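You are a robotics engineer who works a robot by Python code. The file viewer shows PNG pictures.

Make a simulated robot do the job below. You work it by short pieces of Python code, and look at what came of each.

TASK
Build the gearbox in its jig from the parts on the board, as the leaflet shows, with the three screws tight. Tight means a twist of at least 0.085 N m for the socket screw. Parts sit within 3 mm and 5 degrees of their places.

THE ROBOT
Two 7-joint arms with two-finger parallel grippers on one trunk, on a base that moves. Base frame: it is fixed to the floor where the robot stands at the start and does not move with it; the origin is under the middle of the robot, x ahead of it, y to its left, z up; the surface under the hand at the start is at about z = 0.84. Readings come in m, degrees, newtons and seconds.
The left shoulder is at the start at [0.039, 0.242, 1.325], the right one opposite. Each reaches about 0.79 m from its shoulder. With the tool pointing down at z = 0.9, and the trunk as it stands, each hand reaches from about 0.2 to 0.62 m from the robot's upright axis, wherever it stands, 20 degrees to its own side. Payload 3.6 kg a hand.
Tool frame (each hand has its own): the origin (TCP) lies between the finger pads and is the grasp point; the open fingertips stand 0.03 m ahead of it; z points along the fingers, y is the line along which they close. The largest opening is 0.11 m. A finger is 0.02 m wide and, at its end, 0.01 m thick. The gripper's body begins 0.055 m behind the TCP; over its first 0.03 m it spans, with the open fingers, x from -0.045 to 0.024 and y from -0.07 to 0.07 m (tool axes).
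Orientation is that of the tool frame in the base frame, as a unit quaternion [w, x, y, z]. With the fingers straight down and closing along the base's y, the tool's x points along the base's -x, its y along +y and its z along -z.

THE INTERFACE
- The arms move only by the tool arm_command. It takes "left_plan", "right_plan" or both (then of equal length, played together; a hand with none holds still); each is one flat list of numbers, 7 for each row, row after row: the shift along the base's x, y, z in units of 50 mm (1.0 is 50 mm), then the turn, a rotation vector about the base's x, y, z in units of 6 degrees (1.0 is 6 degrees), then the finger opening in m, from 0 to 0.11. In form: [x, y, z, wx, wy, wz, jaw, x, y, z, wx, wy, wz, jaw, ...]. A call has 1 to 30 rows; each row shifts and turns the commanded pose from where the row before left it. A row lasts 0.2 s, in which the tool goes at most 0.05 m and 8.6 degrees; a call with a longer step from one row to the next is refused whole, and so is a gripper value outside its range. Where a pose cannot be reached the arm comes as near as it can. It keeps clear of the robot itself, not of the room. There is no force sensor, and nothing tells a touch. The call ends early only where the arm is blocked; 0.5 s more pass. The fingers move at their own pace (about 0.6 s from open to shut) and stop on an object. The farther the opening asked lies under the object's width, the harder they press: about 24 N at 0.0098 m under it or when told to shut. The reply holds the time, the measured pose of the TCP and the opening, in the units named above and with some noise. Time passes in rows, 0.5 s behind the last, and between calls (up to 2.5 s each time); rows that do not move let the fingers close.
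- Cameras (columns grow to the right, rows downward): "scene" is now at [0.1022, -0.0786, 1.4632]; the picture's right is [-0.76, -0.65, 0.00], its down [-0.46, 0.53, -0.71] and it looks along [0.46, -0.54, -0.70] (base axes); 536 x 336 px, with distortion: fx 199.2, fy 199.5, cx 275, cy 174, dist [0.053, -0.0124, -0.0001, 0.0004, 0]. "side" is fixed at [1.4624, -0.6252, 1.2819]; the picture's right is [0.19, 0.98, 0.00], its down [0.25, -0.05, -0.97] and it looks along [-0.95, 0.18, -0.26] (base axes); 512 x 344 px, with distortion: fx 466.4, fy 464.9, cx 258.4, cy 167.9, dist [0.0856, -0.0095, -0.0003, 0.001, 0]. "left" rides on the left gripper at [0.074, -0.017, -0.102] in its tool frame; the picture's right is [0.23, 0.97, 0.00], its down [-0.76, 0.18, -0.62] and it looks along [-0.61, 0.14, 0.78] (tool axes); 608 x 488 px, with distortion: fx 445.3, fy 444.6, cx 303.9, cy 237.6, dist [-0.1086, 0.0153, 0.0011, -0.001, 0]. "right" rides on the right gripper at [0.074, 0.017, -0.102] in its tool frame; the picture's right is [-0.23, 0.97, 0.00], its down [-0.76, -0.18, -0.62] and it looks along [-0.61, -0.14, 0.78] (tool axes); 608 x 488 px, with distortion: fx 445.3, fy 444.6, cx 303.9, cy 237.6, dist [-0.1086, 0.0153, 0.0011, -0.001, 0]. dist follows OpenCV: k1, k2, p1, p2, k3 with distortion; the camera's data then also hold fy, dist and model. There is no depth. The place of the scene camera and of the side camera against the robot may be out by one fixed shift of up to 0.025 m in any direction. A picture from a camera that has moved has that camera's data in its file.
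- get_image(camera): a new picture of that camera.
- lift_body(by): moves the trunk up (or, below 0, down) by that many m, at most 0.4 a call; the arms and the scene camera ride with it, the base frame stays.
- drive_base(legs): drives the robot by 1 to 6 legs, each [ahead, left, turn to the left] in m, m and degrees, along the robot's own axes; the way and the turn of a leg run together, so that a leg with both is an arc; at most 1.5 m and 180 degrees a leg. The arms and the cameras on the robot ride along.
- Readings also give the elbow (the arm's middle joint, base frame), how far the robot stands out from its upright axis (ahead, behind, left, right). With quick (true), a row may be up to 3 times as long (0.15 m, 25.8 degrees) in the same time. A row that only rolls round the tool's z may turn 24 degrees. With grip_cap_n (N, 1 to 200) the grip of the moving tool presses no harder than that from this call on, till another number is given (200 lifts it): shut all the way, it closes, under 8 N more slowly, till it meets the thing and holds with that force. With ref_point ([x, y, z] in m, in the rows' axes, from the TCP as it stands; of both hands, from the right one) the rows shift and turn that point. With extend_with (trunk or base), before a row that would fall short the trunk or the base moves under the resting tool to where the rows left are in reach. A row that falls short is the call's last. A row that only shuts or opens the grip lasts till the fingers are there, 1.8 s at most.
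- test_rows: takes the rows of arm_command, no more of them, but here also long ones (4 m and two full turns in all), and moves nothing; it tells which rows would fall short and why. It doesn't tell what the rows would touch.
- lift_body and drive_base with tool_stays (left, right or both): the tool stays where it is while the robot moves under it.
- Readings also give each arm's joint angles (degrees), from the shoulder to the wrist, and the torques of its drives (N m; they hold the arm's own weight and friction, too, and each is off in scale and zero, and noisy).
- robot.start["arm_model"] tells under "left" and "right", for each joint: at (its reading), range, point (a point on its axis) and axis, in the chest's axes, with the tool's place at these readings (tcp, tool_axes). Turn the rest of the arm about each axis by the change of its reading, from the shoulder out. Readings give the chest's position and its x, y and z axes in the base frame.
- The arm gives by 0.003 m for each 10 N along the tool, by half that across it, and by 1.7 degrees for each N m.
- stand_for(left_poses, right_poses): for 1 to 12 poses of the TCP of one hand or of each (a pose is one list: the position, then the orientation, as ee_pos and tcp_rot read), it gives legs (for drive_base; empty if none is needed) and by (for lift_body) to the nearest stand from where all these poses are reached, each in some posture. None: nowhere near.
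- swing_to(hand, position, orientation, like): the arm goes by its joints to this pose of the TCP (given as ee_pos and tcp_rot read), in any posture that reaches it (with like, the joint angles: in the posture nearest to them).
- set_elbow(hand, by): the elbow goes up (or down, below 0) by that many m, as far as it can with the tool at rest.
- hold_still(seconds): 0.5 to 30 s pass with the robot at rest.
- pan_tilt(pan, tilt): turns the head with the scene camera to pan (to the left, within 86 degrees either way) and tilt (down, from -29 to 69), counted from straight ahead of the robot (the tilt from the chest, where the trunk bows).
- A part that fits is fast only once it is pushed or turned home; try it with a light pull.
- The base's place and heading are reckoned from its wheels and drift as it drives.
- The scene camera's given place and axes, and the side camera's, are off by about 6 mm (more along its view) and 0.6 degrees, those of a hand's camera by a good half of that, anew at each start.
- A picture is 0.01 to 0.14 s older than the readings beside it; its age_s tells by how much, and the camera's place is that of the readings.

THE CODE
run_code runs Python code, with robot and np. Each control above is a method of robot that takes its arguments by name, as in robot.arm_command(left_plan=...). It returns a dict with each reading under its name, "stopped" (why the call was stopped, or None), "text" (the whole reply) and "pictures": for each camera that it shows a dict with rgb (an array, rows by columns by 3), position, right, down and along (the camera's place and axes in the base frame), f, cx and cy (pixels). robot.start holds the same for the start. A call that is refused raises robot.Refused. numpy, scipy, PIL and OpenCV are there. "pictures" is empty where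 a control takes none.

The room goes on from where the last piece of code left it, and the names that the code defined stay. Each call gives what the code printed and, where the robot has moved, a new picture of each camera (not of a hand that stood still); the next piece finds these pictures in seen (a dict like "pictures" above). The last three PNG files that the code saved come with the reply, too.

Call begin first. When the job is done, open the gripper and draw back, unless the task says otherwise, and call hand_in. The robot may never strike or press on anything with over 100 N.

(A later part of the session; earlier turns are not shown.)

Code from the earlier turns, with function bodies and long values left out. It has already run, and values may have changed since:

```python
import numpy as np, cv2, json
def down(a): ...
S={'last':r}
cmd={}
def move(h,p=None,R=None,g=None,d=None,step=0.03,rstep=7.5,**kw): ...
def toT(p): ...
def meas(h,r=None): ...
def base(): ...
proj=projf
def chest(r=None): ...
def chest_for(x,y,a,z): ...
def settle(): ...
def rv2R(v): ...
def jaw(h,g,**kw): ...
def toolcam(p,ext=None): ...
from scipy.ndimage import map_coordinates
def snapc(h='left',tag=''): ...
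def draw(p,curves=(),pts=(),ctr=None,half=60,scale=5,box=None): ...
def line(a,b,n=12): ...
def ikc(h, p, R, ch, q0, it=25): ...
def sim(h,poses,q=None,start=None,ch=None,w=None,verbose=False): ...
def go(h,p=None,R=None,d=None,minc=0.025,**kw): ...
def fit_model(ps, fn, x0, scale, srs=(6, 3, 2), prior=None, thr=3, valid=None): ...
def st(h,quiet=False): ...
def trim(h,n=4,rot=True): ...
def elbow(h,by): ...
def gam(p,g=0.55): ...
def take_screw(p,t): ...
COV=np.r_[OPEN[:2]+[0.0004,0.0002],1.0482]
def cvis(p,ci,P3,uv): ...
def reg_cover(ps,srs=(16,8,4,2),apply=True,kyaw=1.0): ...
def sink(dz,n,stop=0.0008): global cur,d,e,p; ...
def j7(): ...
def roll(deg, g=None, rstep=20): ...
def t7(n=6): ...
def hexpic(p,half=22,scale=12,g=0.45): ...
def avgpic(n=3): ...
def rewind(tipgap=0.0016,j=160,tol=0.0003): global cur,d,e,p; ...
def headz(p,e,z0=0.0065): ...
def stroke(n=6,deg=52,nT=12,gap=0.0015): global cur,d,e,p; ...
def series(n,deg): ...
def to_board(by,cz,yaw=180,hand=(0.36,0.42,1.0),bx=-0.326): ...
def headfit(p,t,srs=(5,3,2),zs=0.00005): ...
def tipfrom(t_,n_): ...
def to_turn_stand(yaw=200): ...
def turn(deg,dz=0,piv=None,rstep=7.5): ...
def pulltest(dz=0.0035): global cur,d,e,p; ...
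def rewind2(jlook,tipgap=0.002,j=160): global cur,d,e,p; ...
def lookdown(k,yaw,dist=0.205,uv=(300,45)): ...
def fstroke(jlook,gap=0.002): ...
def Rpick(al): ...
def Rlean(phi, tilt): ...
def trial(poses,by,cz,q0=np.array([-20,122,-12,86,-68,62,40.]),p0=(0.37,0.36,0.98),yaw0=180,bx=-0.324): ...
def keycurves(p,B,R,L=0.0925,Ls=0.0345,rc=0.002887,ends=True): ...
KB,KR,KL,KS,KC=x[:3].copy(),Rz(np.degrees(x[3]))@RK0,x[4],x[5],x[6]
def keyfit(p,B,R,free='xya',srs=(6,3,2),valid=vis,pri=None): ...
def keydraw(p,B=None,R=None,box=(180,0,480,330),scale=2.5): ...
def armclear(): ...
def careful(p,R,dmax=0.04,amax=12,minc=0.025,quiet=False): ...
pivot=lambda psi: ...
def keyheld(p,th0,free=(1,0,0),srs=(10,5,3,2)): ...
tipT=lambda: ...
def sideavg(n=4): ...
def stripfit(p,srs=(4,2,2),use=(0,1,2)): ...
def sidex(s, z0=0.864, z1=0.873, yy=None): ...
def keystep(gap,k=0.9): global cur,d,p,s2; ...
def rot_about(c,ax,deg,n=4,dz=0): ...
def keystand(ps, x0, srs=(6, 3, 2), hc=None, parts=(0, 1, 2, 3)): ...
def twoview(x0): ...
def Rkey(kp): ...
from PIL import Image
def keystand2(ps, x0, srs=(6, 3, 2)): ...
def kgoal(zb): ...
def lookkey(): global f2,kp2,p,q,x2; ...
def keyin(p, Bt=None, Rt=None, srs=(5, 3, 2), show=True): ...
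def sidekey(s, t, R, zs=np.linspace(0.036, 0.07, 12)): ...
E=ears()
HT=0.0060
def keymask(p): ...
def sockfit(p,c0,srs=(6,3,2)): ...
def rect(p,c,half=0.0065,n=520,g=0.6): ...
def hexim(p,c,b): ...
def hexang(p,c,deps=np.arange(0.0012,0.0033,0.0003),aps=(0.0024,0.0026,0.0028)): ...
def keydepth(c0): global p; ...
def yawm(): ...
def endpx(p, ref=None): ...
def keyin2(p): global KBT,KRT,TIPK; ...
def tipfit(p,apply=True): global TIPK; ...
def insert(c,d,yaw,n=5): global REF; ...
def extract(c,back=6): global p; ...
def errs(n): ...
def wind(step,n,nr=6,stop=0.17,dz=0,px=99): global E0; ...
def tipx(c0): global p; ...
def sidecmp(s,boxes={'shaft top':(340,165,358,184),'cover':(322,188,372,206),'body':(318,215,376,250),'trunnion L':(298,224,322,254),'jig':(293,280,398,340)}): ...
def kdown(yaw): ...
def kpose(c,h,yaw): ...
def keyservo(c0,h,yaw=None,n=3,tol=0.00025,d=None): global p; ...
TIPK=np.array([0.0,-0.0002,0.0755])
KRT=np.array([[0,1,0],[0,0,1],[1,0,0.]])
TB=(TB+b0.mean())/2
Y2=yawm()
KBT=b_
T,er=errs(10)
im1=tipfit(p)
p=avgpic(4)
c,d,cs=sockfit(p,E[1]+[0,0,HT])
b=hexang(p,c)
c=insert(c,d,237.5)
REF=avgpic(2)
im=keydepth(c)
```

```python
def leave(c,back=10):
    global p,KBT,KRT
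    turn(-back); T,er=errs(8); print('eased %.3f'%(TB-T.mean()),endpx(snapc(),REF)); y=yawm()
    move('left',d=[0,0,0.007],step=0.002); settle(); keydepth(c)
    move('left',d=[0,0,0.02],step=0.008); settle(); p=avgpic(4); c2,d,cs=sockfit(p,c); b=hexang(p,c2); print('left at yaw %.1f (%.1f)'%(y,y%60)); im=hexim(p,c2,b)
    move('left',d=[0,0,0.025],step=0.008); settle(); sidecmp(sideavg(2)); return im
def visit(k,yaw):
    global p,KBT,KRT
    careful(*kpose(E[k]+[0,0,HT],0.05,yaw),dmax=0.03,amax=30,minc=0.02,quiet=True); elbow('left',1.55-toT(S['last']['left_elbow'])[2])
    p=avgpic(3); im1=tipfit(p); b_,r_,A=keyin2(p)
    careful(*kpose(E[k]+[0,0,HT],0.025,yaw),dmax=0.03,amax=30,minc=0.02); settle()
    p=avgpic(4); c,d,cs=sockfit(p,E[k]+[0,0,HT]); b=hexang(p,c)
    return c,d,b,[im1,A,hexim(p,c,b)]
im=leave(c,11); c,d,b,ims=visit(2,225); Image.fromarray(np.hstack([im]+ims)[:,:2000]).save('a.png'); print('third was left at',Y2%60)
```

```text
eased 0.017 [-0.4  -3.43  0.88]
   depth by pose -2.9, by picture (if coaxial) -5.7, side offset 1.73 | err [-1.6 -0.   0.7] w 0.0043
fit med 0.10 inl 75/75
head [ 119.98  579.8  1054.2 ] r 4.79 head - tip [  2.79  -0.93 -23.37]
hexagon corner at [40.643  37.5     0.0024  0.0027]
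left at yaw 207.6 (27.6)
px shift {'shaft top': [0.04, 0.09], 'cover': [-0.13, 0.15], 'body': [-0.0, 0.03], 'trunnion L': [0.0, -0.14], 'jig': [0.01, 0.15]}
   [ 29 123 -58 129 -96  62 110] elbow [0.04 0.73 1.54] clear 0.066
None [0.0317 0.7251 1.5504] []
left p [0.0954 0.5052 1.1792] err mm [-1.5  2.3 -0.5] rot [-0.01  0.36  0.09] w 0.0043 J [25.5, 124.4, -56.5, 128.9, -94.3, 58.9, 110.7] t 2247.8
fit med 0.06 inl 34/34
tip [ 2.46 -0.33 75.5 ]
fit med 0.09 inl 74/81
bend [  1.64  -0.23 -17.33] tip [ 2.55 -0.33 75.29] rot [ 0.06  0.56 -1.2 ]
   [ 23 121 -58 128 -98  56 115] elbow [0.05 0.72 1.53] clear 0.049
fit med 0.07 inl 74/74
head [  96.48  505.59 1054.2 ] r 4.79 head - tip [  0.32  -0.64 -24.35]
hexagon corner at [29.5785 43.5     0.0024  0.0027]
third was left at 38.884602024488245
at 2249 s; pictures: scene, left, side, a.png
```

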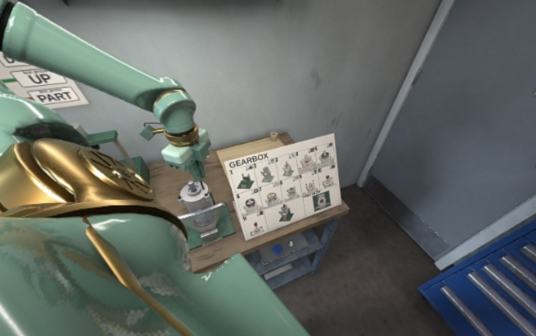

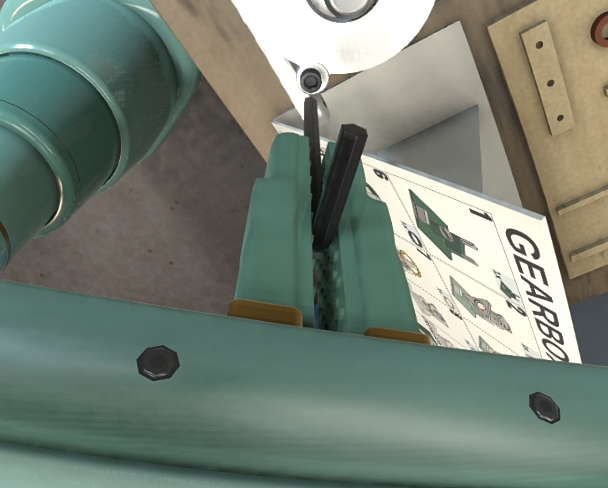

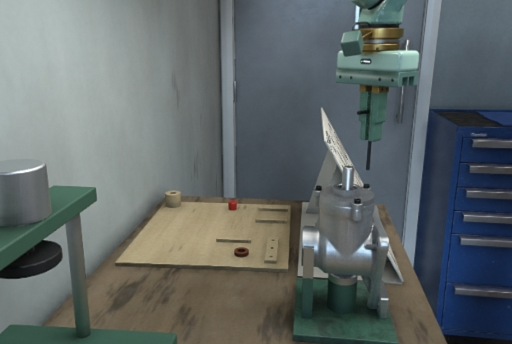

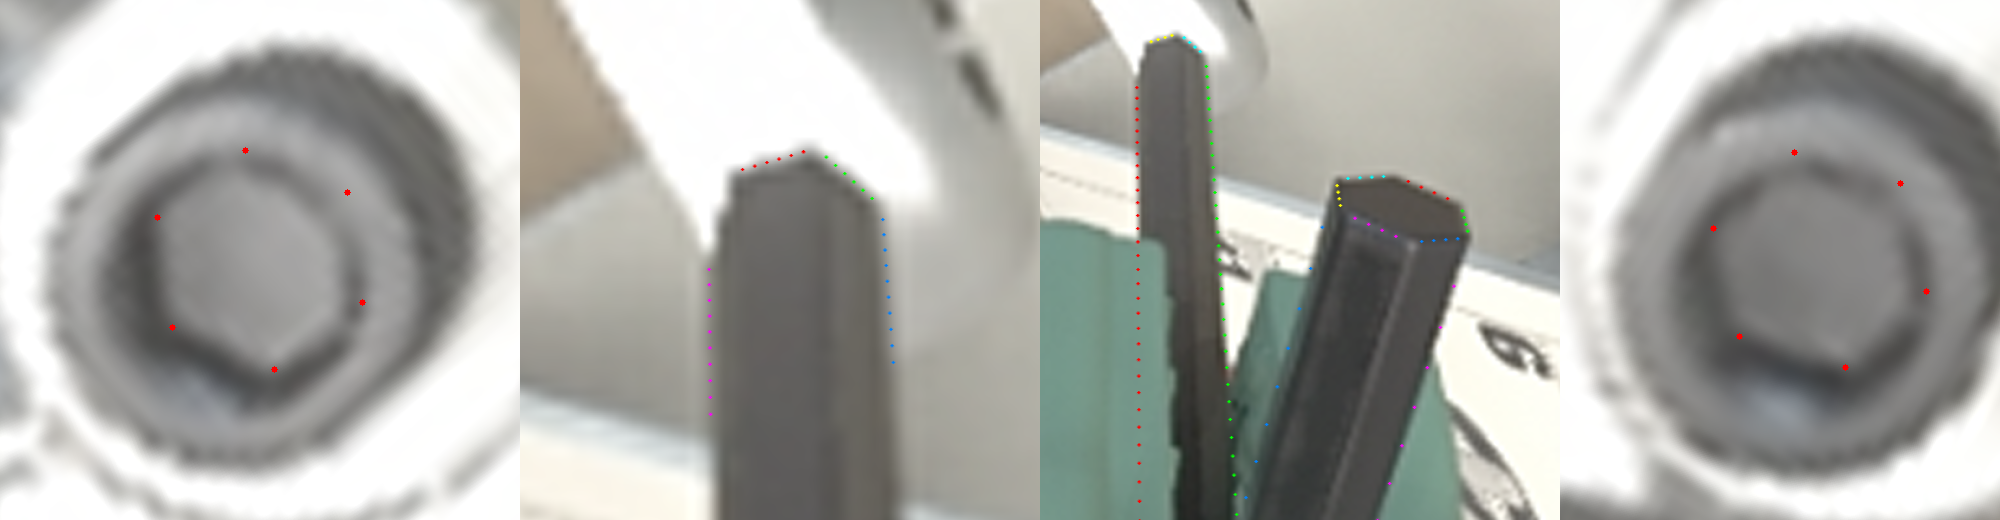

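```python
KBT=np.array([0.0016,-0.0002,-0.0173]); c=insert(c,d,224.5); E0=errs(4)[1]; REF=avgpic(2); print('yaw',yawm(),'j7',j7())
wind(3,9,nr=12,stop=0.15,px=11); print('yaw',yawm()); sidecmp(sideavg(2))
```

```text
fit med 0.06 inl 61/61
head [  96.6   505.97 1054.2 ] r 4.75 head - tip [ 0.59  1.64 -2.72]
fit med 0.07 inl 60/60
head [  96.93  505.38 1054.2 ] r 4.82 head - tip [ 0.23 -0.71 -5.52]
fit med 0.07 inl 60/61
head [  97.3   505.73 1054.2 ] r 4.81 head - tip [-0.39 -0.04 -4.13]
fit med 0.07 inl 61/61
head [  97.26  505.76 1054.2 ] r 4.79 head - tip [-0.37 -0.04 -4.17]
fit med 0.10 inl 61/61
head [  95.57  505.46 1054.2 ] r 4.86 head - tip [ 0.21 -0.39 -5.4 ]
   depth by pose -2.9, by picture (if coaxial) -4.1, side offset 0.26 | err [-1.4 -0.   0.5] w 0.0043
   depth by pose -0.8, by picture (if coaxial) -3.1, side offset 0.81 | err [-3.   0.8  0.3] w 0.0043
   depth by pose 1.2, by picture (if coaxial) 0.2, side offset 0.18 | err [-0.9  1.9 -0.1] w 0.0043
   depth by pose 2.6, by picture (if coaxial) 2.1, side offset 0.03 | err [-1.8  0.4  0.3] w 0.0043
   depth by pose 3.2, by picture (if coaxial) 3.3, side offset 0.06 | err [-1.8 -0.2  1.4] w 0.0043
[0.24 0.36 0.97]
yaw 224.57955315934447 j7 119.2
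j7 116.1 twist -0.009 w 0.0043 end 0.0 -> 0.2 err [-0.2 -0.  -0.1] clear 0.038
j7 113.3 twist 0.006 w 0.0043 end 0.2 -> 0.3 err [0.1 0.1 0.1] clear 0.037
j7 110.4 twist 0.056 w 0.0043 end -0.0 -> -0.6 err [ 0.1 -0.   0.2] clear 0.036
j7 107.1 twist 0.104 w 0.0043 end -2.2 -> -3.3 err [1.1 0.  0.3] clear 0.036
j7 104.3 twist 0.105 w 0.0045 end -8.5 -> -5.1 err [ 0.1  0.3 -0.2] clear 0.036
j7 101.3 twist 0.106 w 0.0048 end -8.3 -> -5.3 err [ 0.1  0.2 -0.5] clear 0.035
j7 97.9 twist 0.125 w 0.0049 end -9.6 -> -7.4 err [ 0.2  0.1 -0.5] clear 0.034
j7 95.2 twist 0.127 w 0.0047 end -12.2 -> -9.1 err [ 0.2 -0.  -0.5] clear 0.034
j7 92.3 twist 0.131 w 0.0049 end -14.6 -> -11.5 err [-0.2 -0.  -0.5] clear 0.034
yaw 197.6736883904992
px shift {'shaft top': [0.0, 0.26], 'cover': [0.02, 0.2], 'body': [-0.01, 0.03], 'trunnion L': [0.01, -0.09], 'jig': [0.0, 0.23]}
at 2324 s; pictures: scene, left, side, a.png
```

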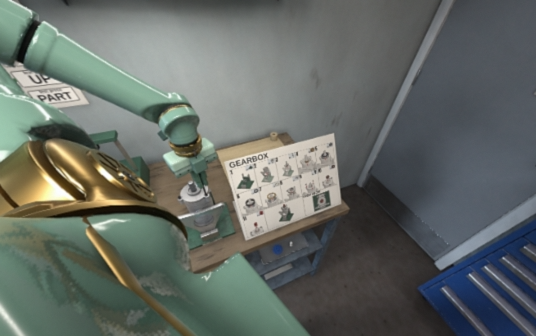

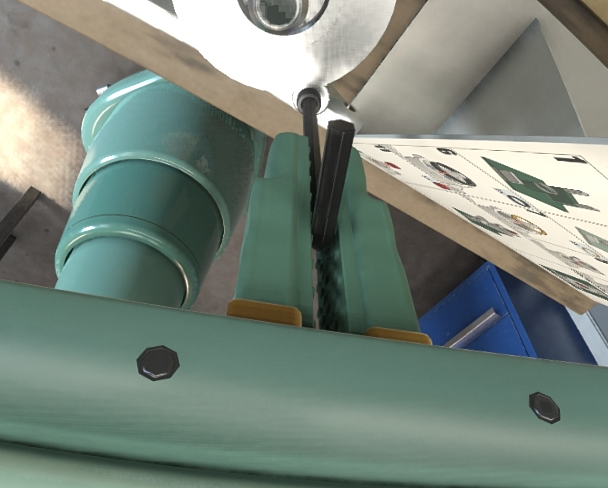

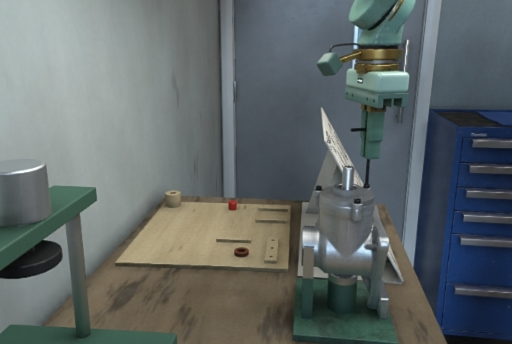

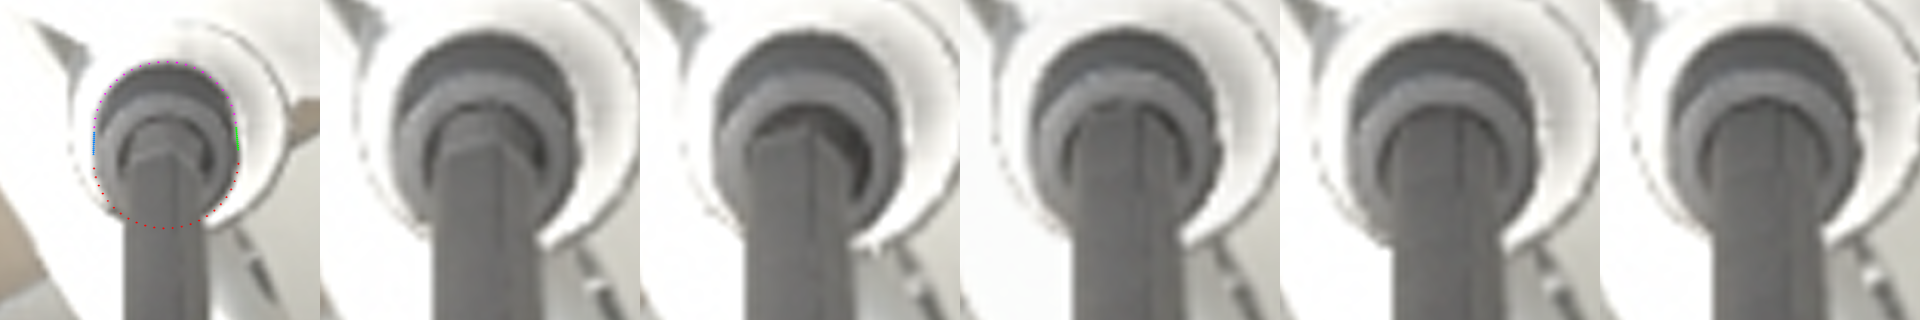

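```python
wind(4,3,nr=12,stop=0.17,px=15)
for i in range(6):
    T,er=errs(16); print('t %.0f twist %.3f sd %.3f w %.4f'%(S['last']['time'],TB-T.mean(),T.std(),S['last']['left_grip_width']),endpx(avgpic(2),REF))
```

```text
j7 88.8 twist 0.113 w 0.0051 end -18.5 -> -16.5 err [-0.3 -0.2 -0.5] clear 0.033
t 2340 twist 0.111 sd 0.053 w 0.0053 [-13.64  -5.1    0.81]
t 2348 twist 0.117 sd 0.040 w 0.0049 [-9.69 -4.96  0.85]
t 2356 twist 0.125 sd 0.057 w 0.0049 [-8.   -4.99  0.87]
t 2364 twist 0.120 sd 0.040 w 0.0049 [-7.41 -5.03  0.87]
t 2373 twist 0.084 sd 0.051 w 0.0049 [-4.72 -4.34  0.9 ]
t 2381 twist 0.079 sd 0.043 w 0.0049 [-4.15 -4.63  0.9 ]
at 2381 s; pictures: scene, left, side
```

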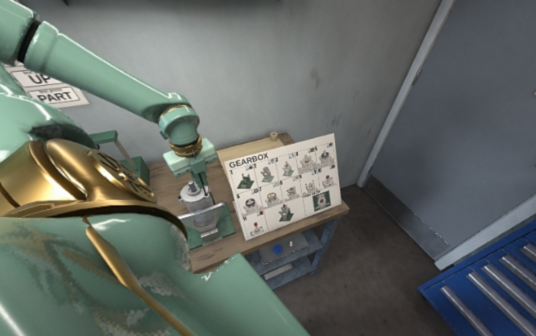

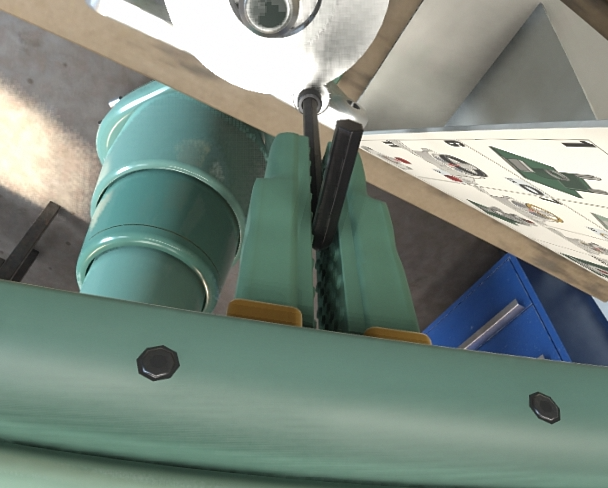

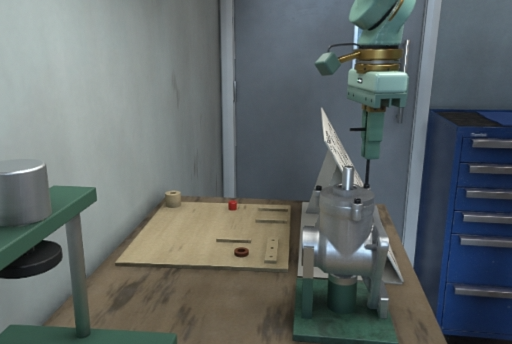

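```python
turn(-8); T,er=errs(8); print('eased %.3f'%(TB-T.mean()))
def keyst(c0):
    # key's lie from the socket's place and the short arm's end face
    global KBT,KRT,TIPK
    import io,contextlib
    with contextlib.redirect_stdout(io.StringIO()):
        pp=avgpic(2); c,d,cs=sockfit(pp,c0,srs=(6,3,2))
    t,R=pp['tool']; h=R.T@(c-t); cc=toolcam(gam(pp,0.7))
    def pose(y): 
        R_=rv2R([0,y[0],y[2]])@np.array([[0,1,0],[0,0,1],[1,0,0.]]); return np.array([h[0],-0.0002,h[2]])-R_[:,0]*(KL-0.0033+y[1]),R_
    def f(q,y):
        B_,R_=pose(y); u,v,w=R_.T; H=[B_+v*KS+KC*(np.cos(t)*u+np.sin(t)*w) for t in np.radians(np.arange(0,361,60))]
        return keycurves(q,B_,R_,KL,KS,KC)[2:4]+[(line(H[i]*0.8+H[i+1]*0.2,H[i]*0.2+H[i+1]*0.8,4),0) for i in range(6)]
    best=None; g=np.sqrt(cc['rgb'].astype(np.float32).mean(2))
    for a in np.radians(np.arange(-14,8,0.25)):
        sc=0
        for P3,_ in f(cc,[a,0,-0.015])[2:]:
            uv=proj(cc,P3); tt=uv[-1]-uv[0]; nr=np.array([tt[1],-tt[0]])/np.linalg.norm(tt); sc+=abs(np.mean(map_coordinates(g,(uv+nr).T[::-1],order=1)-map_coordinates(g,(uv-nr).T[::-1],order=1)))**0.5
        if best is None or sc>best[0]: best=(sc,a)
    with contextlib.redirect_stdout(io.StringIO()): y=fit_model([cc],f,[best[1],0,-0.015],[.02,.001,.02],srs=(2,2),prior=[.05,.0002,.02],valid=lambda q,ci,P3,uv:P3[:,0]>0.014)
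    KBT,KRT=pose(y); TIPK=KBT+KRT[:,0]*KL
    print('bend',np.round(KBT*1000,1),'tip',np.round(TIPK*1000,1),'tilt %.1f'%np.degrees(y[0]),'x at z=3: %.1f'%((KBT[0]+np.tan(y[0])*(0.003-KBT[2]))*1000),'socket y %.2f'%(h[1]*1000),'err',np.round(R.T@(meas('left')[0]-cmd['left'][0]-E0)*1000,1),'w',S['last']['left_grip_width'])
    im=draw(cc,[a for a,_ in f(cc,y)]+[(R.T@(a-t).T).T for a in cs],box=(280,85,385,185),scale=3.6); return c,im
c,im=keyst(c); ims=[im]
jaw('left',0.0,grip_cap_n=2); settle()
for i in range(4):
    move('left',d=cmd['left'][1]@[0.0025,0,0],step=0.001); settle(); c,im=keyst(c); ims.append(im)
sidecmp(sideavg(2)); Image.fromarray(np.hstack(ims)).save('a.png')
```

```text
eased 0.010
bend [ 23.7  -0.3 -15.4] tip [ 2.3 -0.2 74.8] tilt -13.3 x at z=3: 19.3 socket y -0.43 err [-0.3  0.3  0.5] w 0.0049
bend [  2.5  -0.2 -18. ] tip [-0.5 -0.2 74.5] tilt -1.9 x at z=3: 1.8 socket y -0.18 err [ 0.5 -0.7  0.5] w 0.0049
bend [  2.8  -0.3 -18.9] tip [-2.4 -0.2 73.6] tilt -3.2 x at z=3: 1.5 socket y -0.69 err [-1.3 -0.8  0.4] w 0.0049
bend [  2.7  -0.3 -18.1] tip [-5.9 -0.2 74.1] tilt -5.3 x at z=3: 0.7 socket y -0.73 err [0.2 0.8 1.6] w 0.0054
bend [  3.9  -0.3 -18.3] tip [-7.7 -0.2 73.6] tilt -7.2 x at z=3: 1.2 socket y -0.80 err [-0.4 -0.3  1.7] w 0.0052
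px shift {'shaft top': [-0.0, 0.34], 'cover': [-0.13, 0.35], 'body': [-0.0, 0.02], 'trunnion L': [-0.01, -0.23], 'jig': [-0.0, 0.16]}
at 2394 s; pictures: scene, left, side, a.png
```

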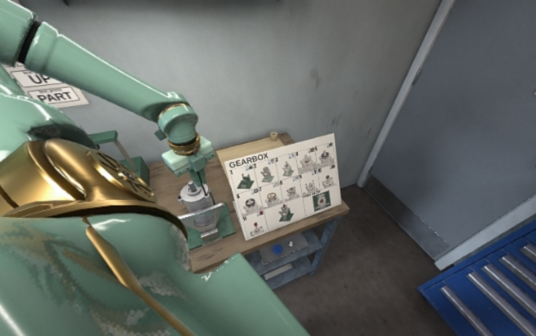

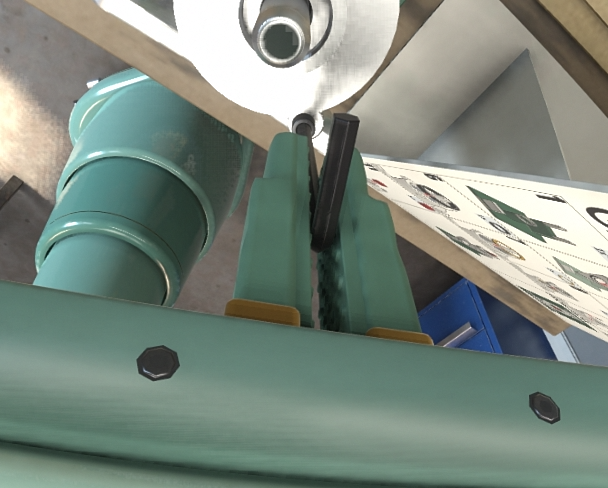

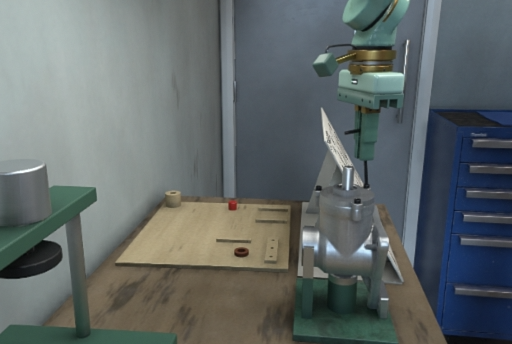

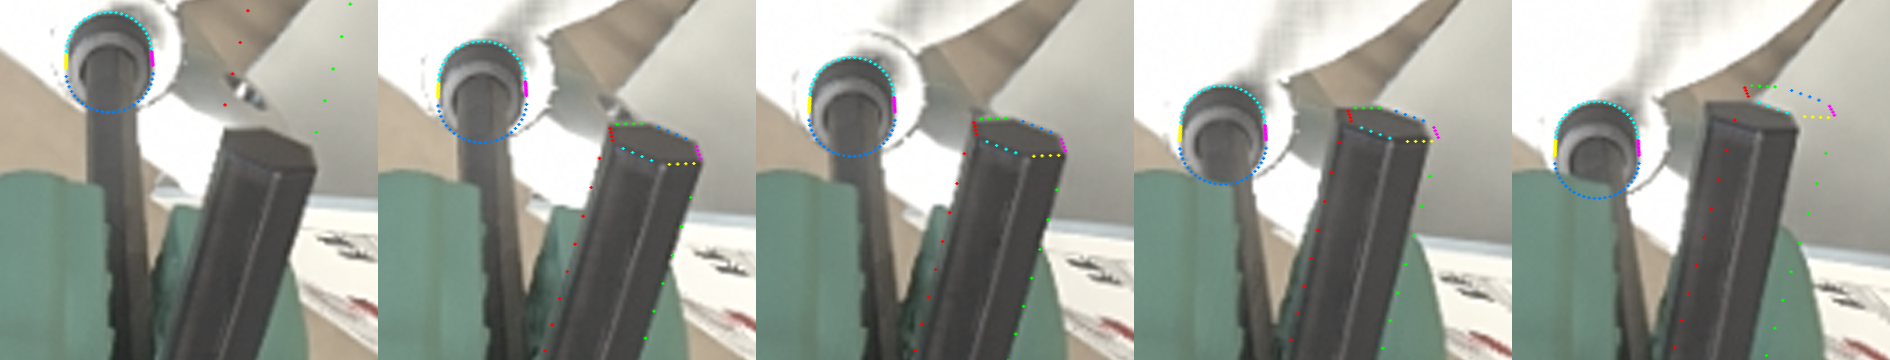

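```python
def keyst(c0,a0=None):
    global KBT,KRT,TIPK
    import io,contextlib
    with contextlib.redirect_stdout(io.StringIO()):
        pp=avgpic(2); c,d,cs=sockfit(pp,c0,srs=(5,3,2))
    t,R=pp['tool']; h=R.T@(c-t); cc=toolcam(gam(pp,0.7)); a0=np.degrees(np.arcsin(KRT[0,0])) if a0 is None else a0
    def pose(y): 
        R_=rv2R([0,y[0],0])@rv2R([0,0,y[2]])@np.array([[0,1,0],[0,0,1],[1,0,0.]]); return np.array([h[0],-0.0002,h[2]])-R_[:,0]*(KL-0.0033+y[1]),R_
    def hexa(y):
        B_,R_=pose(y); u,v,w=R_.T; H=[B_+v*KS+KC*(np.cos(t)*u+np.sin(t)*w) for t in np.radians(np.arange(0,361,60))]
        return [(line(H[i]*0.8+H[i+1]*0.2,H[i]*0.2+H[i+1]*0.8,4),0) for i in range(6)]
    f=lambda q,y:keycurves(q,*pose(y),KL,KS,KC)[2:4]+hexa(y)
    best=None; g=np.sqrt(cc['rgb'].astype(np.float32).mean(2))
    for a in np.radians(np.arange(a0-3,a0+3,0.2)):
      for tw in np.radians(np.arange(-7,3,0.4)):
        uv=proj(cc,np.vstack([P3 for P3,_ in hexa([a,0,tw])])).reshape(6,4,2); tt=uv[:,-1]-uv[:,0]; nr=(np.stack([tt[:,1],-tt[:,0]],1)/np.linalg.norm(tt,axis=1)[:,None])[:,None]
        dv=map_coordinates(g,(uv+nr).reshape(-1,2).T[::-1],order=1)-map_coordinates(g,(uv-nr).reshape(-1,2).T[::-1],order=1); sc=(np.abs(dv.reshape(6,4).mean(1))**0.5).sum()
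        if best is None or sc>best[0]: best=(sc,a,tw)
    with contextlib.redirect_stdout(io.StringIO()): y=fit_model([cc],f,[best[1],0,best[2]],[.02,.001,.02],srs=(2,2),prior=[.05,.0002,.02],valid=lambda q,ci,P3,uv:P3[:,0]>0.014)
    KBT,KRT=pose(y); TIPK=KBT+KRT[:,0]*KL
    print('bend',np.round(KBT*1000,1),'tip',np.round(TIPK*1000,1),'tilt %.1f twist %.1f'%(np.degrees(y[0]),np.degrees(y[2])),'x at z=3: %.1f'%((KBT[0]+np.tan(y[0])*(0.003-KBT[2]))*1000),'socket y %.2f'%(h[1]*1000),'err',np.round(R.T@(meas('left')[0]-cmd['left'][0]-E0)*1000,1),'w',S['last']['left_grip_width'])
    im=draw(cc,[a for a,_ in f(cc,y)]+[(R.T@(a-t).T).T for a in cs],box=(280,85,385,185),scale=3.6); return c,im
c,im=keyst(c,-6.5); ims=[im]
turn(-4,0,piv=cmd['left'][1]@[-0.003,0,0]); settle(); c,im=keyst(c); ims.append(im)
for i in range(2):
    move('left',d=cmd['left'][1]@[0.0025,0,0.0003],step=0.001); settle(); c,im=keyst(c); ims.append(im)
s=sideavg(3); sidecmp(s); ims.append(draw(s,[],ctr=c+[0,0,0.02],half=20,scale=9)); Image.fromarray(np.hstack(ims)).save('a.png')
```

```text
bend [  3.5  -0.2 -19.8] tip [-7.5 -0.2 72.2] tilt -6.8 twist -4.6 x at z=3: 0.8 socket y -0.80 err [-0.4 -0.3  1.7] w 0.0052
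bend [  3.   -0.2 -18. ] tip [-8.7 -0.2 73.9] tilt -7.2 twist -0.9 x at z=3: 0.3 socket y -0.38 err [-0.2 -0.6  0.9] w 0.0051
bend [  3.5  -0.2 -18.8] tip [-10.2  -0.2  72.8] tilt -8.5 twist -1.6 x at z=3: 0.2 socket y -0.63 err [-0.7 -0.8  0.5] w 0.0052
bend [  3.6  -0.2 -18.4] tip [-12.7  -0.2  72.8] tilt -10.2 twist -1.1 x at z=3: -0.2 socket y -0.46 err [-0.7 -0.5 -0. ] w 0.0051
px shift {'shaft top': [0.01, 0.39], 'cover': [-0.18, 0.56], 'body': [-0.0, 0.02], 'trunnion L': [0.01, -0.15], 'jig': [-0.0, 0.25]}
at 2398 s; pictures: scene, left, side, a.png
```

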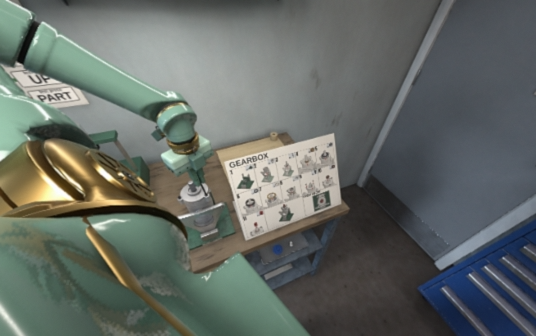

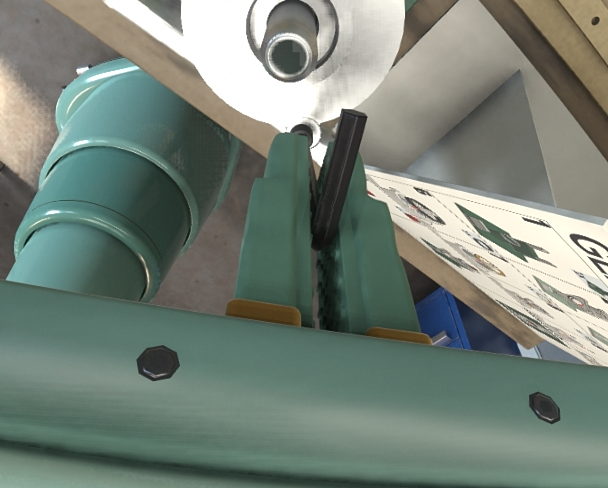

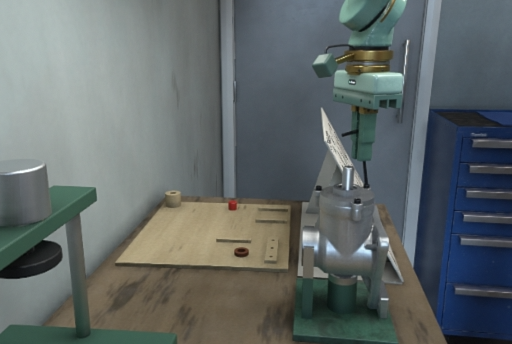

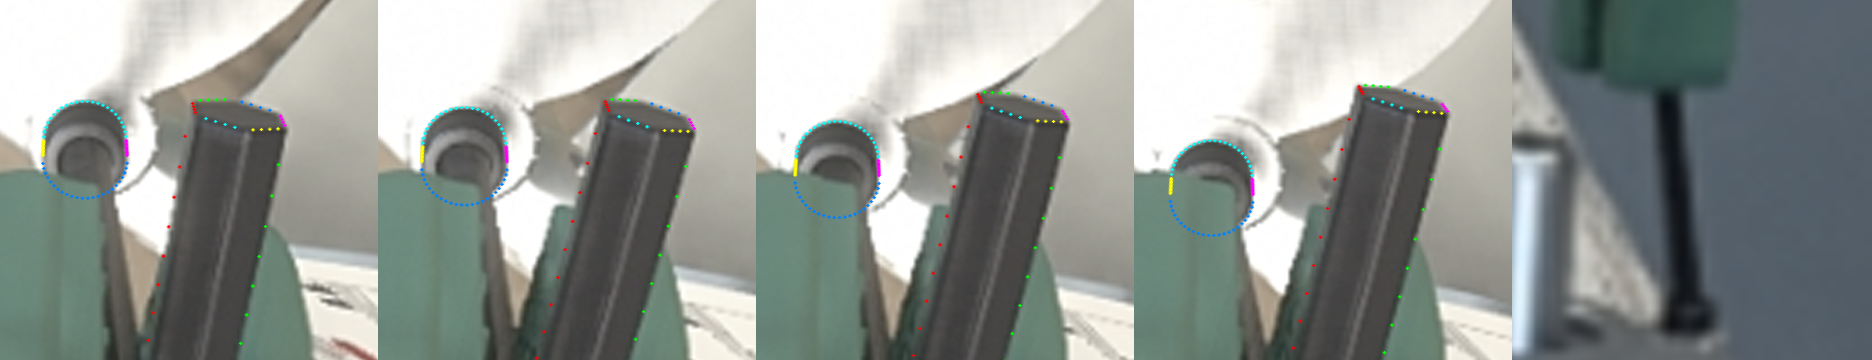

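```python
ims=[]
for i in range(4):
    move('left',d=cmd['left'][1]@[-0.0035,0,0],step=0.001); settle(); c,im=keyst(c,np.degrees(np.arcsin(KRT[0,0]))+2.3); ims.append(im)
jaw('left',0.0,grip_cap_n=200); settle(); settle()
move('left',d=[0,0,0.007],step=0.002); settle(); keydepth(c)
move('left',d=[0,0,0.02],step=0.008); settle(); p=avgpic(4); c2,d,cs=sockfit(p,c); b=hexang(p,c2); print('yaw',yawm()%60); ims.append(cv2.resize(hexim(p,c2,b),(360,360)))
move('left',d=[0,0,0.025],step=0.008); settle(); sidecmp(sideavg(2)); Image.fromarray(np.hstack(ims)).save('a.png')
def wallpose(r,z,az=65): a=np.radians(az); return np.array([COV[0]+r*np.cos(a),COV[1]+r*np.sin(a),z]),down(az)
print(sim('left',[wallpose(0.085,1.18),wallpose(0.085,1.024),wallpose(0.064,1.024)],verbose=True))
```

```text
bend [  3.2  -0.2 -18.9] tip [-9.7 -0.2 72.9] tilt -8.0 twist -0.4 x at z=3: 0.1 socket y -0.20 err [-0.5 -0.9  2.1] w 0.0051
bend [  2.7  -0.2 -19.4] tip [-5.1 -0.2 72.9] tilt -4.8 twist -0.8 x at z=3: 0.8 socket y -0.46 err [-0.9 -2.5  2.1] w 0.0051
bend [  2.   -0.2 -19.6] tip [-1.9 -0.2 72.9] tilt -2.4 twist -0.8 x at z=3: 1.1 socket y -0.44 err [ 0.4 -0.9  1.1] w 0.0051
bend [  1.5  -0.2 -19.7] tip [ 1.9 -0.2 72.9] tilt 0.2 twist -1.1 x at z=3: 1.6 socket y -0.66 err [-0.  -0.6  1.6] w 0.0051
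   depth by pose -5.1, by picture (if coaxial) -4.9, side offset -1.00 | err [-2.3 -0.   1.6] w 0.0045
fit med 0.13 inl 72/75
head [  96.9   505.91 1054.2 ] r 4.75 head - tip [  0.57   1.5  -23.13]
hexagon corner at [34.3498 31.5     0.0024  0.003 ]
yaw 25.646331478526378
px shift {'shaft top': [0.05, 0.02], 'cover': [-0.24, 0.39], 'body': [0.02, 0.01], 'trunnion L': [0.02, -0.0], 'jig': [0.0, 0.22]}
   [ 38. 131. -78. 115. -84.  58. -80.] [0.   0.77 1.55] True 0.095
   [ 35. 109. -93. 104. -93.  36. -63.] [0.07 0.73 1.46] True 0.024
   [ 34. 108. -90. 107. -97.  38. -57.] [0.07 0.73 1.46] True 0.007
(True, 0.007, array([ 34., 108., -90., 107., -97.,  38., -57.]), 16)
at 2411 s; pictures: scene, left, side, a.png
```

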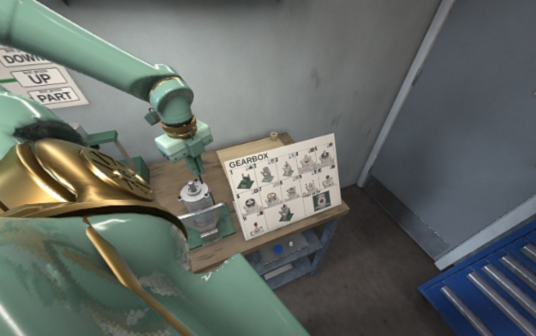

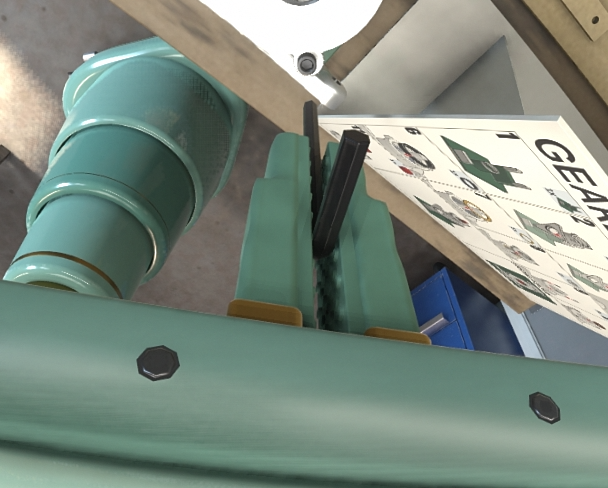

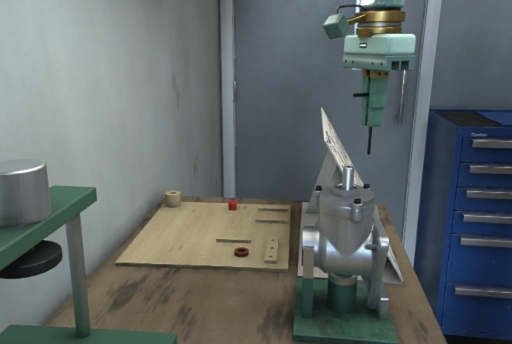

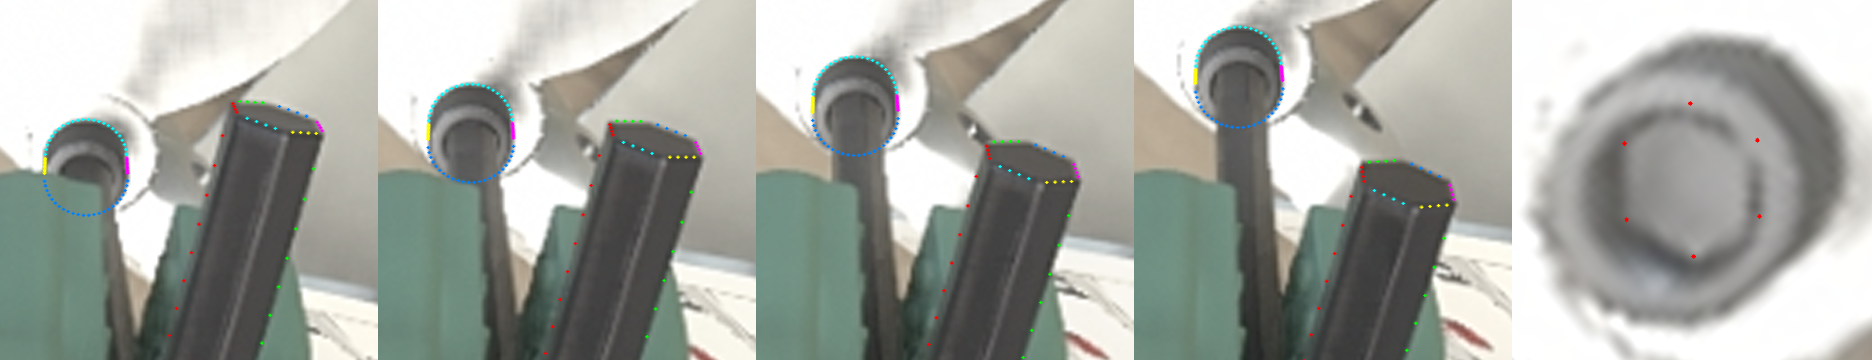

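```python
b0_,h0_=base(); print(b0_,h0_,meas('right')[0],chest()[0])
for cz in(1.40,1.35,1.30,1.25):
    ch=chest_for(b0_[0],b0_[1],h0_,cz)
    for az in(50,65):
        q,ok=ikc('left',wallpose(0.085,cz-0.22,az)[0],down(az),ch,np.array([38.,131,-78,115,-84,58,-80]),60)
        print(cz,az,ch[0],sim('left',[wallpose(0.085,1.024,az),wallpose(0.064,1.024,az)],q=q,start=wallpose(0.085,cz-0.22,az),ch=ch))
p=avgpic(3); TIPK=np.array([0.0019,-0.0002,0.0735]); im=tipfit(p); b_,r_,A=keyin2(p); Image.fromarray(np.hstack([im,A])).save('a.png')
```

```text
[-0.4424  0.531 ] -70.18 [-0.6821  0.0947  1.3346] [-0.4389  0.5244  1.3986]
1.4 50 [-0.4379  0.5184  1.4   ] (True, 0.007, array([ 36., 107., -90., 103., -95.,  40., -76.]), 22)
1.4 65 [-0.4379  0.5184  1.4   ] (True, 0.007, array([ 37., 108., -93., 107., -98.,  38., -58.]), 19)
1.35 50 [-0.4362  0.5137  1.35  ] (True, 0.007, array([ 38., 115., -87., 109., -94.,  46., -81.]), 22)
1.35 65 [-0.4362  0.5137  1.35  ] (True, 0.007, array([ 39., 116., -89., 112., -95.,  44., -63.]), 19)
1.3 50 [-0.4332  0.5055  1.3   ] (True, 0.007, array([ 41., 122., -83., 113., -90.,  52., -86.]), 21)
1.3 65 [-0.4332  0.5055  1.3   ] (True, 0.007, array([ 41., 125., -85., 116., -91.,  49., -70.]), 18)
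1.25 50 [-0.4296  0.4955  1.25  ] (True, 0.007, array([ 43., 130., -79., 116., -86.,  58., -93.]), 17)
1.25 65 [-0.4296  0.4955  1.25  ] (True, 0.007, array([ 43., 133., -80., 119., -86.,  55., -77.]), 14)
fit med 0.07 inl 34/34
tip [ 1.64 -0.22 73.5 ]
fit med 0.09 inl 67/76
bend [  1.58  -0.23 -19.9 ] tip [ 1.95 -0.3  72.72] rot [ 0.04  0.23 -0.92]
at 2411 s; pictures: a.png
```

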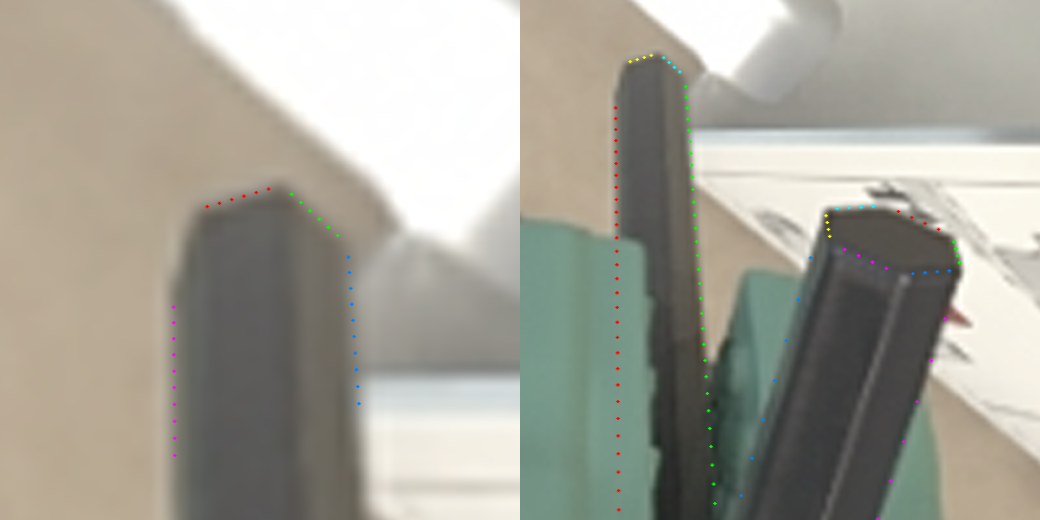

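```python
KBT,KRT=b_,r_
careful(*wallpose(0.085,1.18),dmax=0.04,amax=40,minc=0.02,quiet=True)
careful(*wallpose(0.086,1.07),dmax=0.04,amax=40,minc=0.02); settle(); st('left'); trim('left',1,rot=False)
p=avgpic(2); im=reg_cover([p],apply=False,srs=(8,4,2))
go('left',*wallpose(0.085,1.024),minc=0.015,step=0.01); settle(); st('left'); s=sideavg(3)
Image.fromarray(draw(s,[],box=(270,90,410,290),scale=5)).save('a.png')
```

```text
[ 36 132 -77 116 -82  56 -80] elbow [0.   0.77 1.56] clear 0.095
   [ 35 127 -81 114 -85  50 -75] elbow [0.02 0.76 1.54] clear 0.077
   [ 34 122 -85 113 -87  44 -71] elbow [0.03 0.75 1.52] clear 0.046
   [ 33 116 -88 110 -89  39 -67] elbow [0.05 0.74 1.5 ] clear 0.027
left p [0.1629 0.6144 1.0702] err mm [-3.3  1.6  0.2] rot [-0.13 -0.1  -0.02] w 0.0045 J [32.8, 116.4, -87.8, 109.7, -89.3, 39.4, -66.7] t 2419.6
trim [-3.3  1.6  0.2] [-0. -0. -0.] 1
fit med 0.16 inl 25/30
cover shift [-0.47  0.65  2.29] yaw -0.68
left p [0.1668 0.6103 1.0255] err mm [ 1.  -1.6  1.5] rot [-0.13 -0.1  -0.02] w 0.0045 J [31.4, 109.0, -90.7, 104.4, -91.0, 34.4, -62.6] t 2421.5
at 2421 s; pictures: scene, left, side, a.png
```

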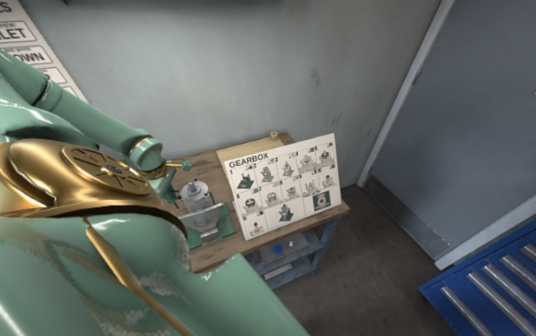

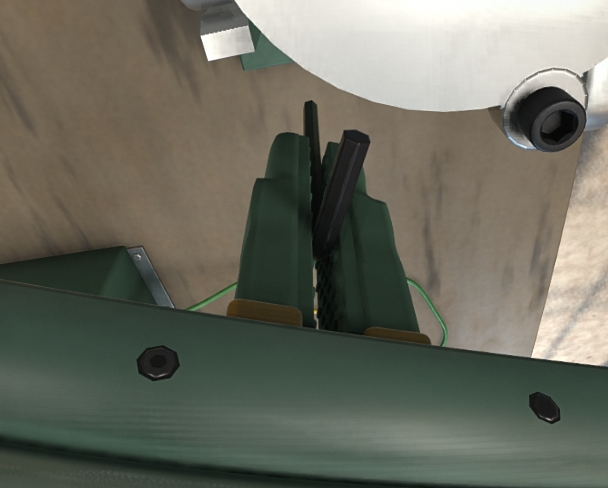

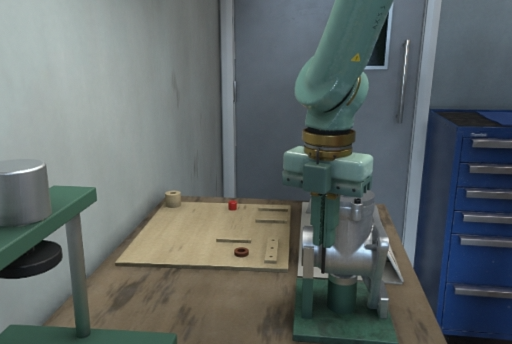

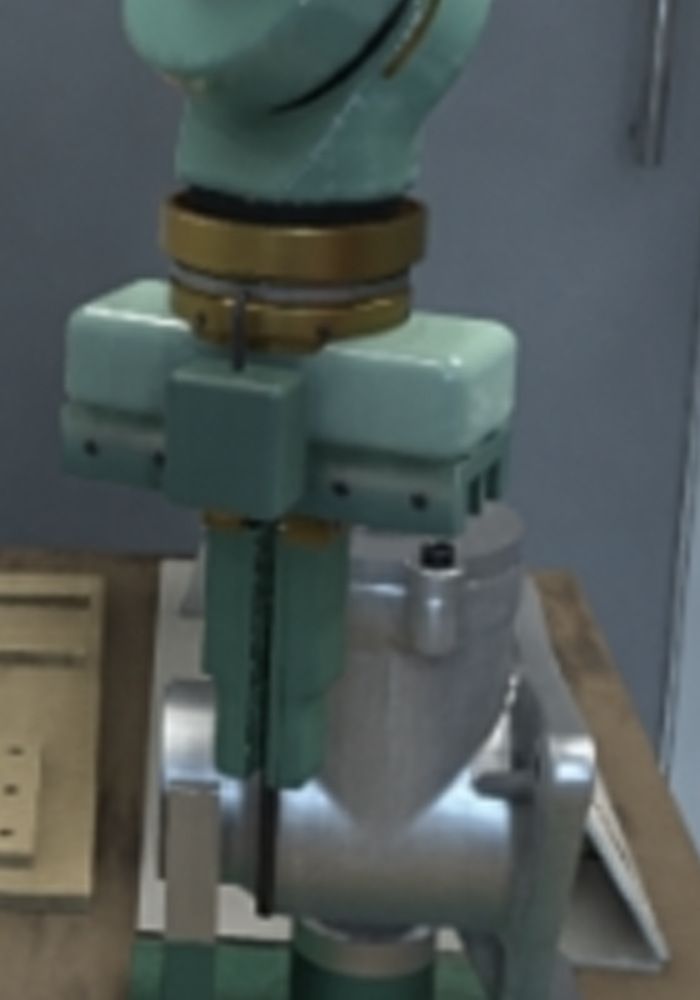

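```python
def keytrack(rng=(-0.005,0.002)):
    # search shift along x and tilt, then refine
    global KBT,KRT,TIPK
    import io,contextlib
    pp=avgpic(2); cc=toolcam(gam(pp,0.6)); g=cc['rgb'].astype(np.float32).mean(2); a0=np.arcsin(KRT[0,0]); best=None
    for dx in np.arange(rng[0],rng[1],0.0003):
      for a in a0+np.radians(np.arange(-2,10,0.3)):
        R_=rv2R([0,a,0])@rv2R([0,0,-0.015])@np.array([[0,1,0],[0,0,1],[1,0,0.]]); B_=KBT+[dx,0,0]; u,v,w=R_.T
        H=np.array([B_+v*KS+KC*(np.cos(t)*u+np.sin(t)*w) for t in np.radians(np.arange(0,361,60))]); Ht=np.array([B_+u*KL+KC*(np.cos(t)*v+np.sin(t)*w) for t in np.radians([-60,0,60])])
        U=proj(cc,np.vstack([H,Ht])); A_=U[[0,1,2,3,4,5,7,8]]; B2=U[[1,2,3,4,5,6,8,9]]; uv=A_[:,None]+(B2-A_)[:,None]*np.linspace(0.2,0.8,4)[None,:,None]; tt=B2-A_; nr=(np.stack([tt[:,1],-tt[:,0]],1)/np.linalg.norm(tt,axis=1)[:,None])[:,None]
        dv=map_coordinates(g,(uv+nr).reshape(-1,2).T[::-1],order=1)-map_coordinates(g,(uv-nr).reshape(-1,2).T[::-1],order=1); sc=(np.abs(dv.reshape(8,4).mean(1))**0.5*[1,1,1,1,1,1,1.5,1.5]).sum()
        if best is None or sc>best[0]: best=(sc,B_,R_)
    KBT,KRT=best[1:]
    with contextlib.redirect_stdout(io.StringIO()): KBT,KRT,A=keyin2(pp)
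    TIPK=KBT+KRT[:,0]*KL; print('bend',np.round(KBT*1000,1),'tip',np.round(TIPK*1000,1),'tilt %.1f'%np.degrees(np.arcsin(KRT[0,0])),'r %.1f'%(np.linalg.norm(meas('left')[0][:2]-COV[:2])*1000),'w',S['last']['left_grip_width'])
    return draw(cc,[a for a,_ in keycurves(cc,KBT,KRT,KL,KS,KC)],box=(280,40,400,190),scale=3)
move('left',d=[0,0,-0.003]); jaw('left',0.0,grip_cap_n=4); settle(); ims=[keytrack((-0.001,0.001))]
for dx in(0.005,0.003,0.003,0.003):
    move('left',d=cmd['left'][1]@[dx,0,0],step=0.0012); settle(); ims.append(keytrack())
    if KBT[0]<-0.003: break
Image.fromarray(np.hstack(ims)).save('a.png')
```

```text
bend [  1.7  -0.3 -20.2] tip [ 2.1 -0.3 72.4] tilt 0.3 r 83.9 w 0.0048
bend [  1.2  -0.3 -20.4] tip [-1.3  0.7 72.2] tilt -1.5 r 79.2 w 0.0048
bend [ -3.1  -0.3 -19.5] tip [-9.3 -0.4 72.9] tilt -3.8 r 75.8 w 0.0048
at 2426 s; pictures: scene, left, side, a.png
```

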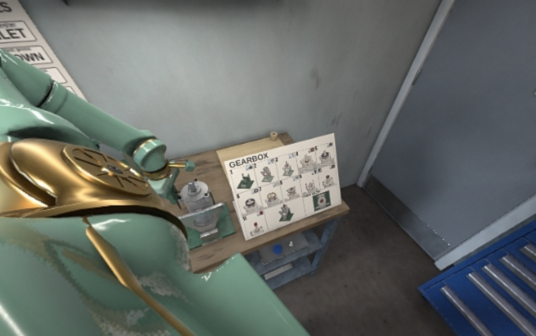

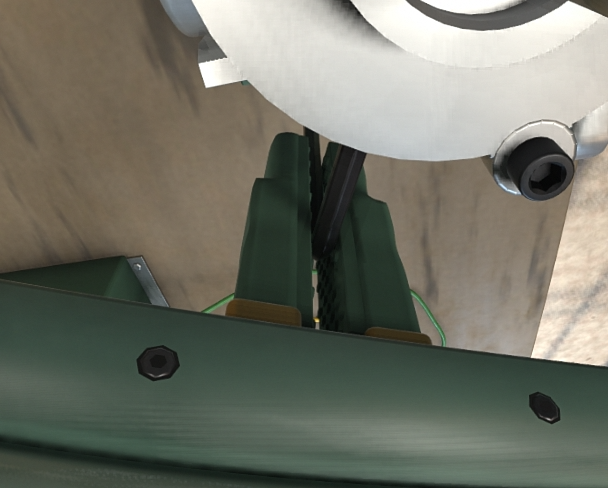

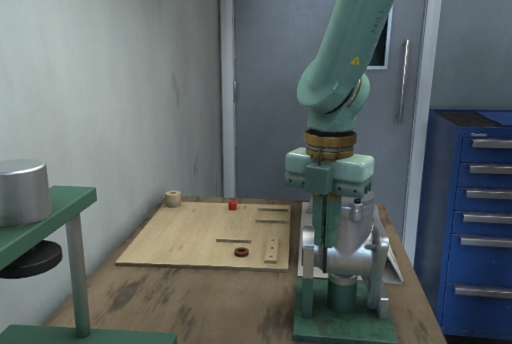

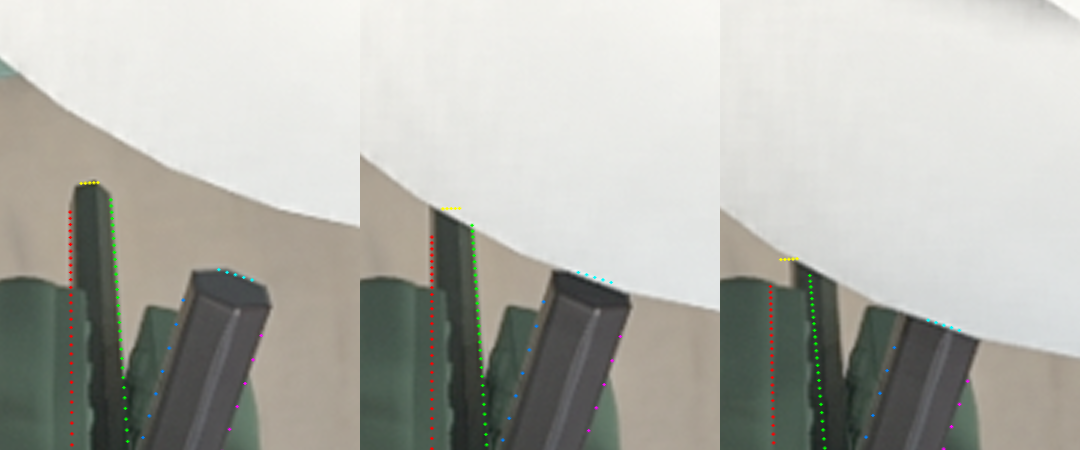

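```python
KBT=np.array([0.0017,-0.0003,-0.0202]); KRT=rv2R([0,0.005,0])@np.array([[0,1,0],[0,0,1],[1,0,0.]])
move('left',d=cmd['left'][1]@[0.0075,0,0],step=0.001); settle(); print('r',np.linalg.norm(meas('left')[0][:2]-COV[:2])); pc=snapc()
move('left',d=cmd['left'][1]@[-0.003,0,0],step=0.001); jaw('left',0.0,grip_cap_n=200); settle()
move('left',d=cmd['left'][1]@[-0.022,0,0],step=0.005); settle(); p=avgpic(2)
Image.fromarray(np.hstack([draw(gam(pc,0.6),[],box=(250,20,430,290),scale=3),draw(gam(p,0.6),[],box=(250,20,430,290),scale=3)])).save('a.png'); st('left')
```

```text
r 0.07145289234854556
left p [0.1713 0.6188 1.0209] err mm [ 1.5 -1.7 -0.1] rot [-0.13 -0.1  -0.02] w 0.0047 J [34.0, 108.7, -93.9, 102.7, -89.4, 34.0, -65.4] t 2432.5
at 2433 s; pictures: scene, left, side, a.png
```

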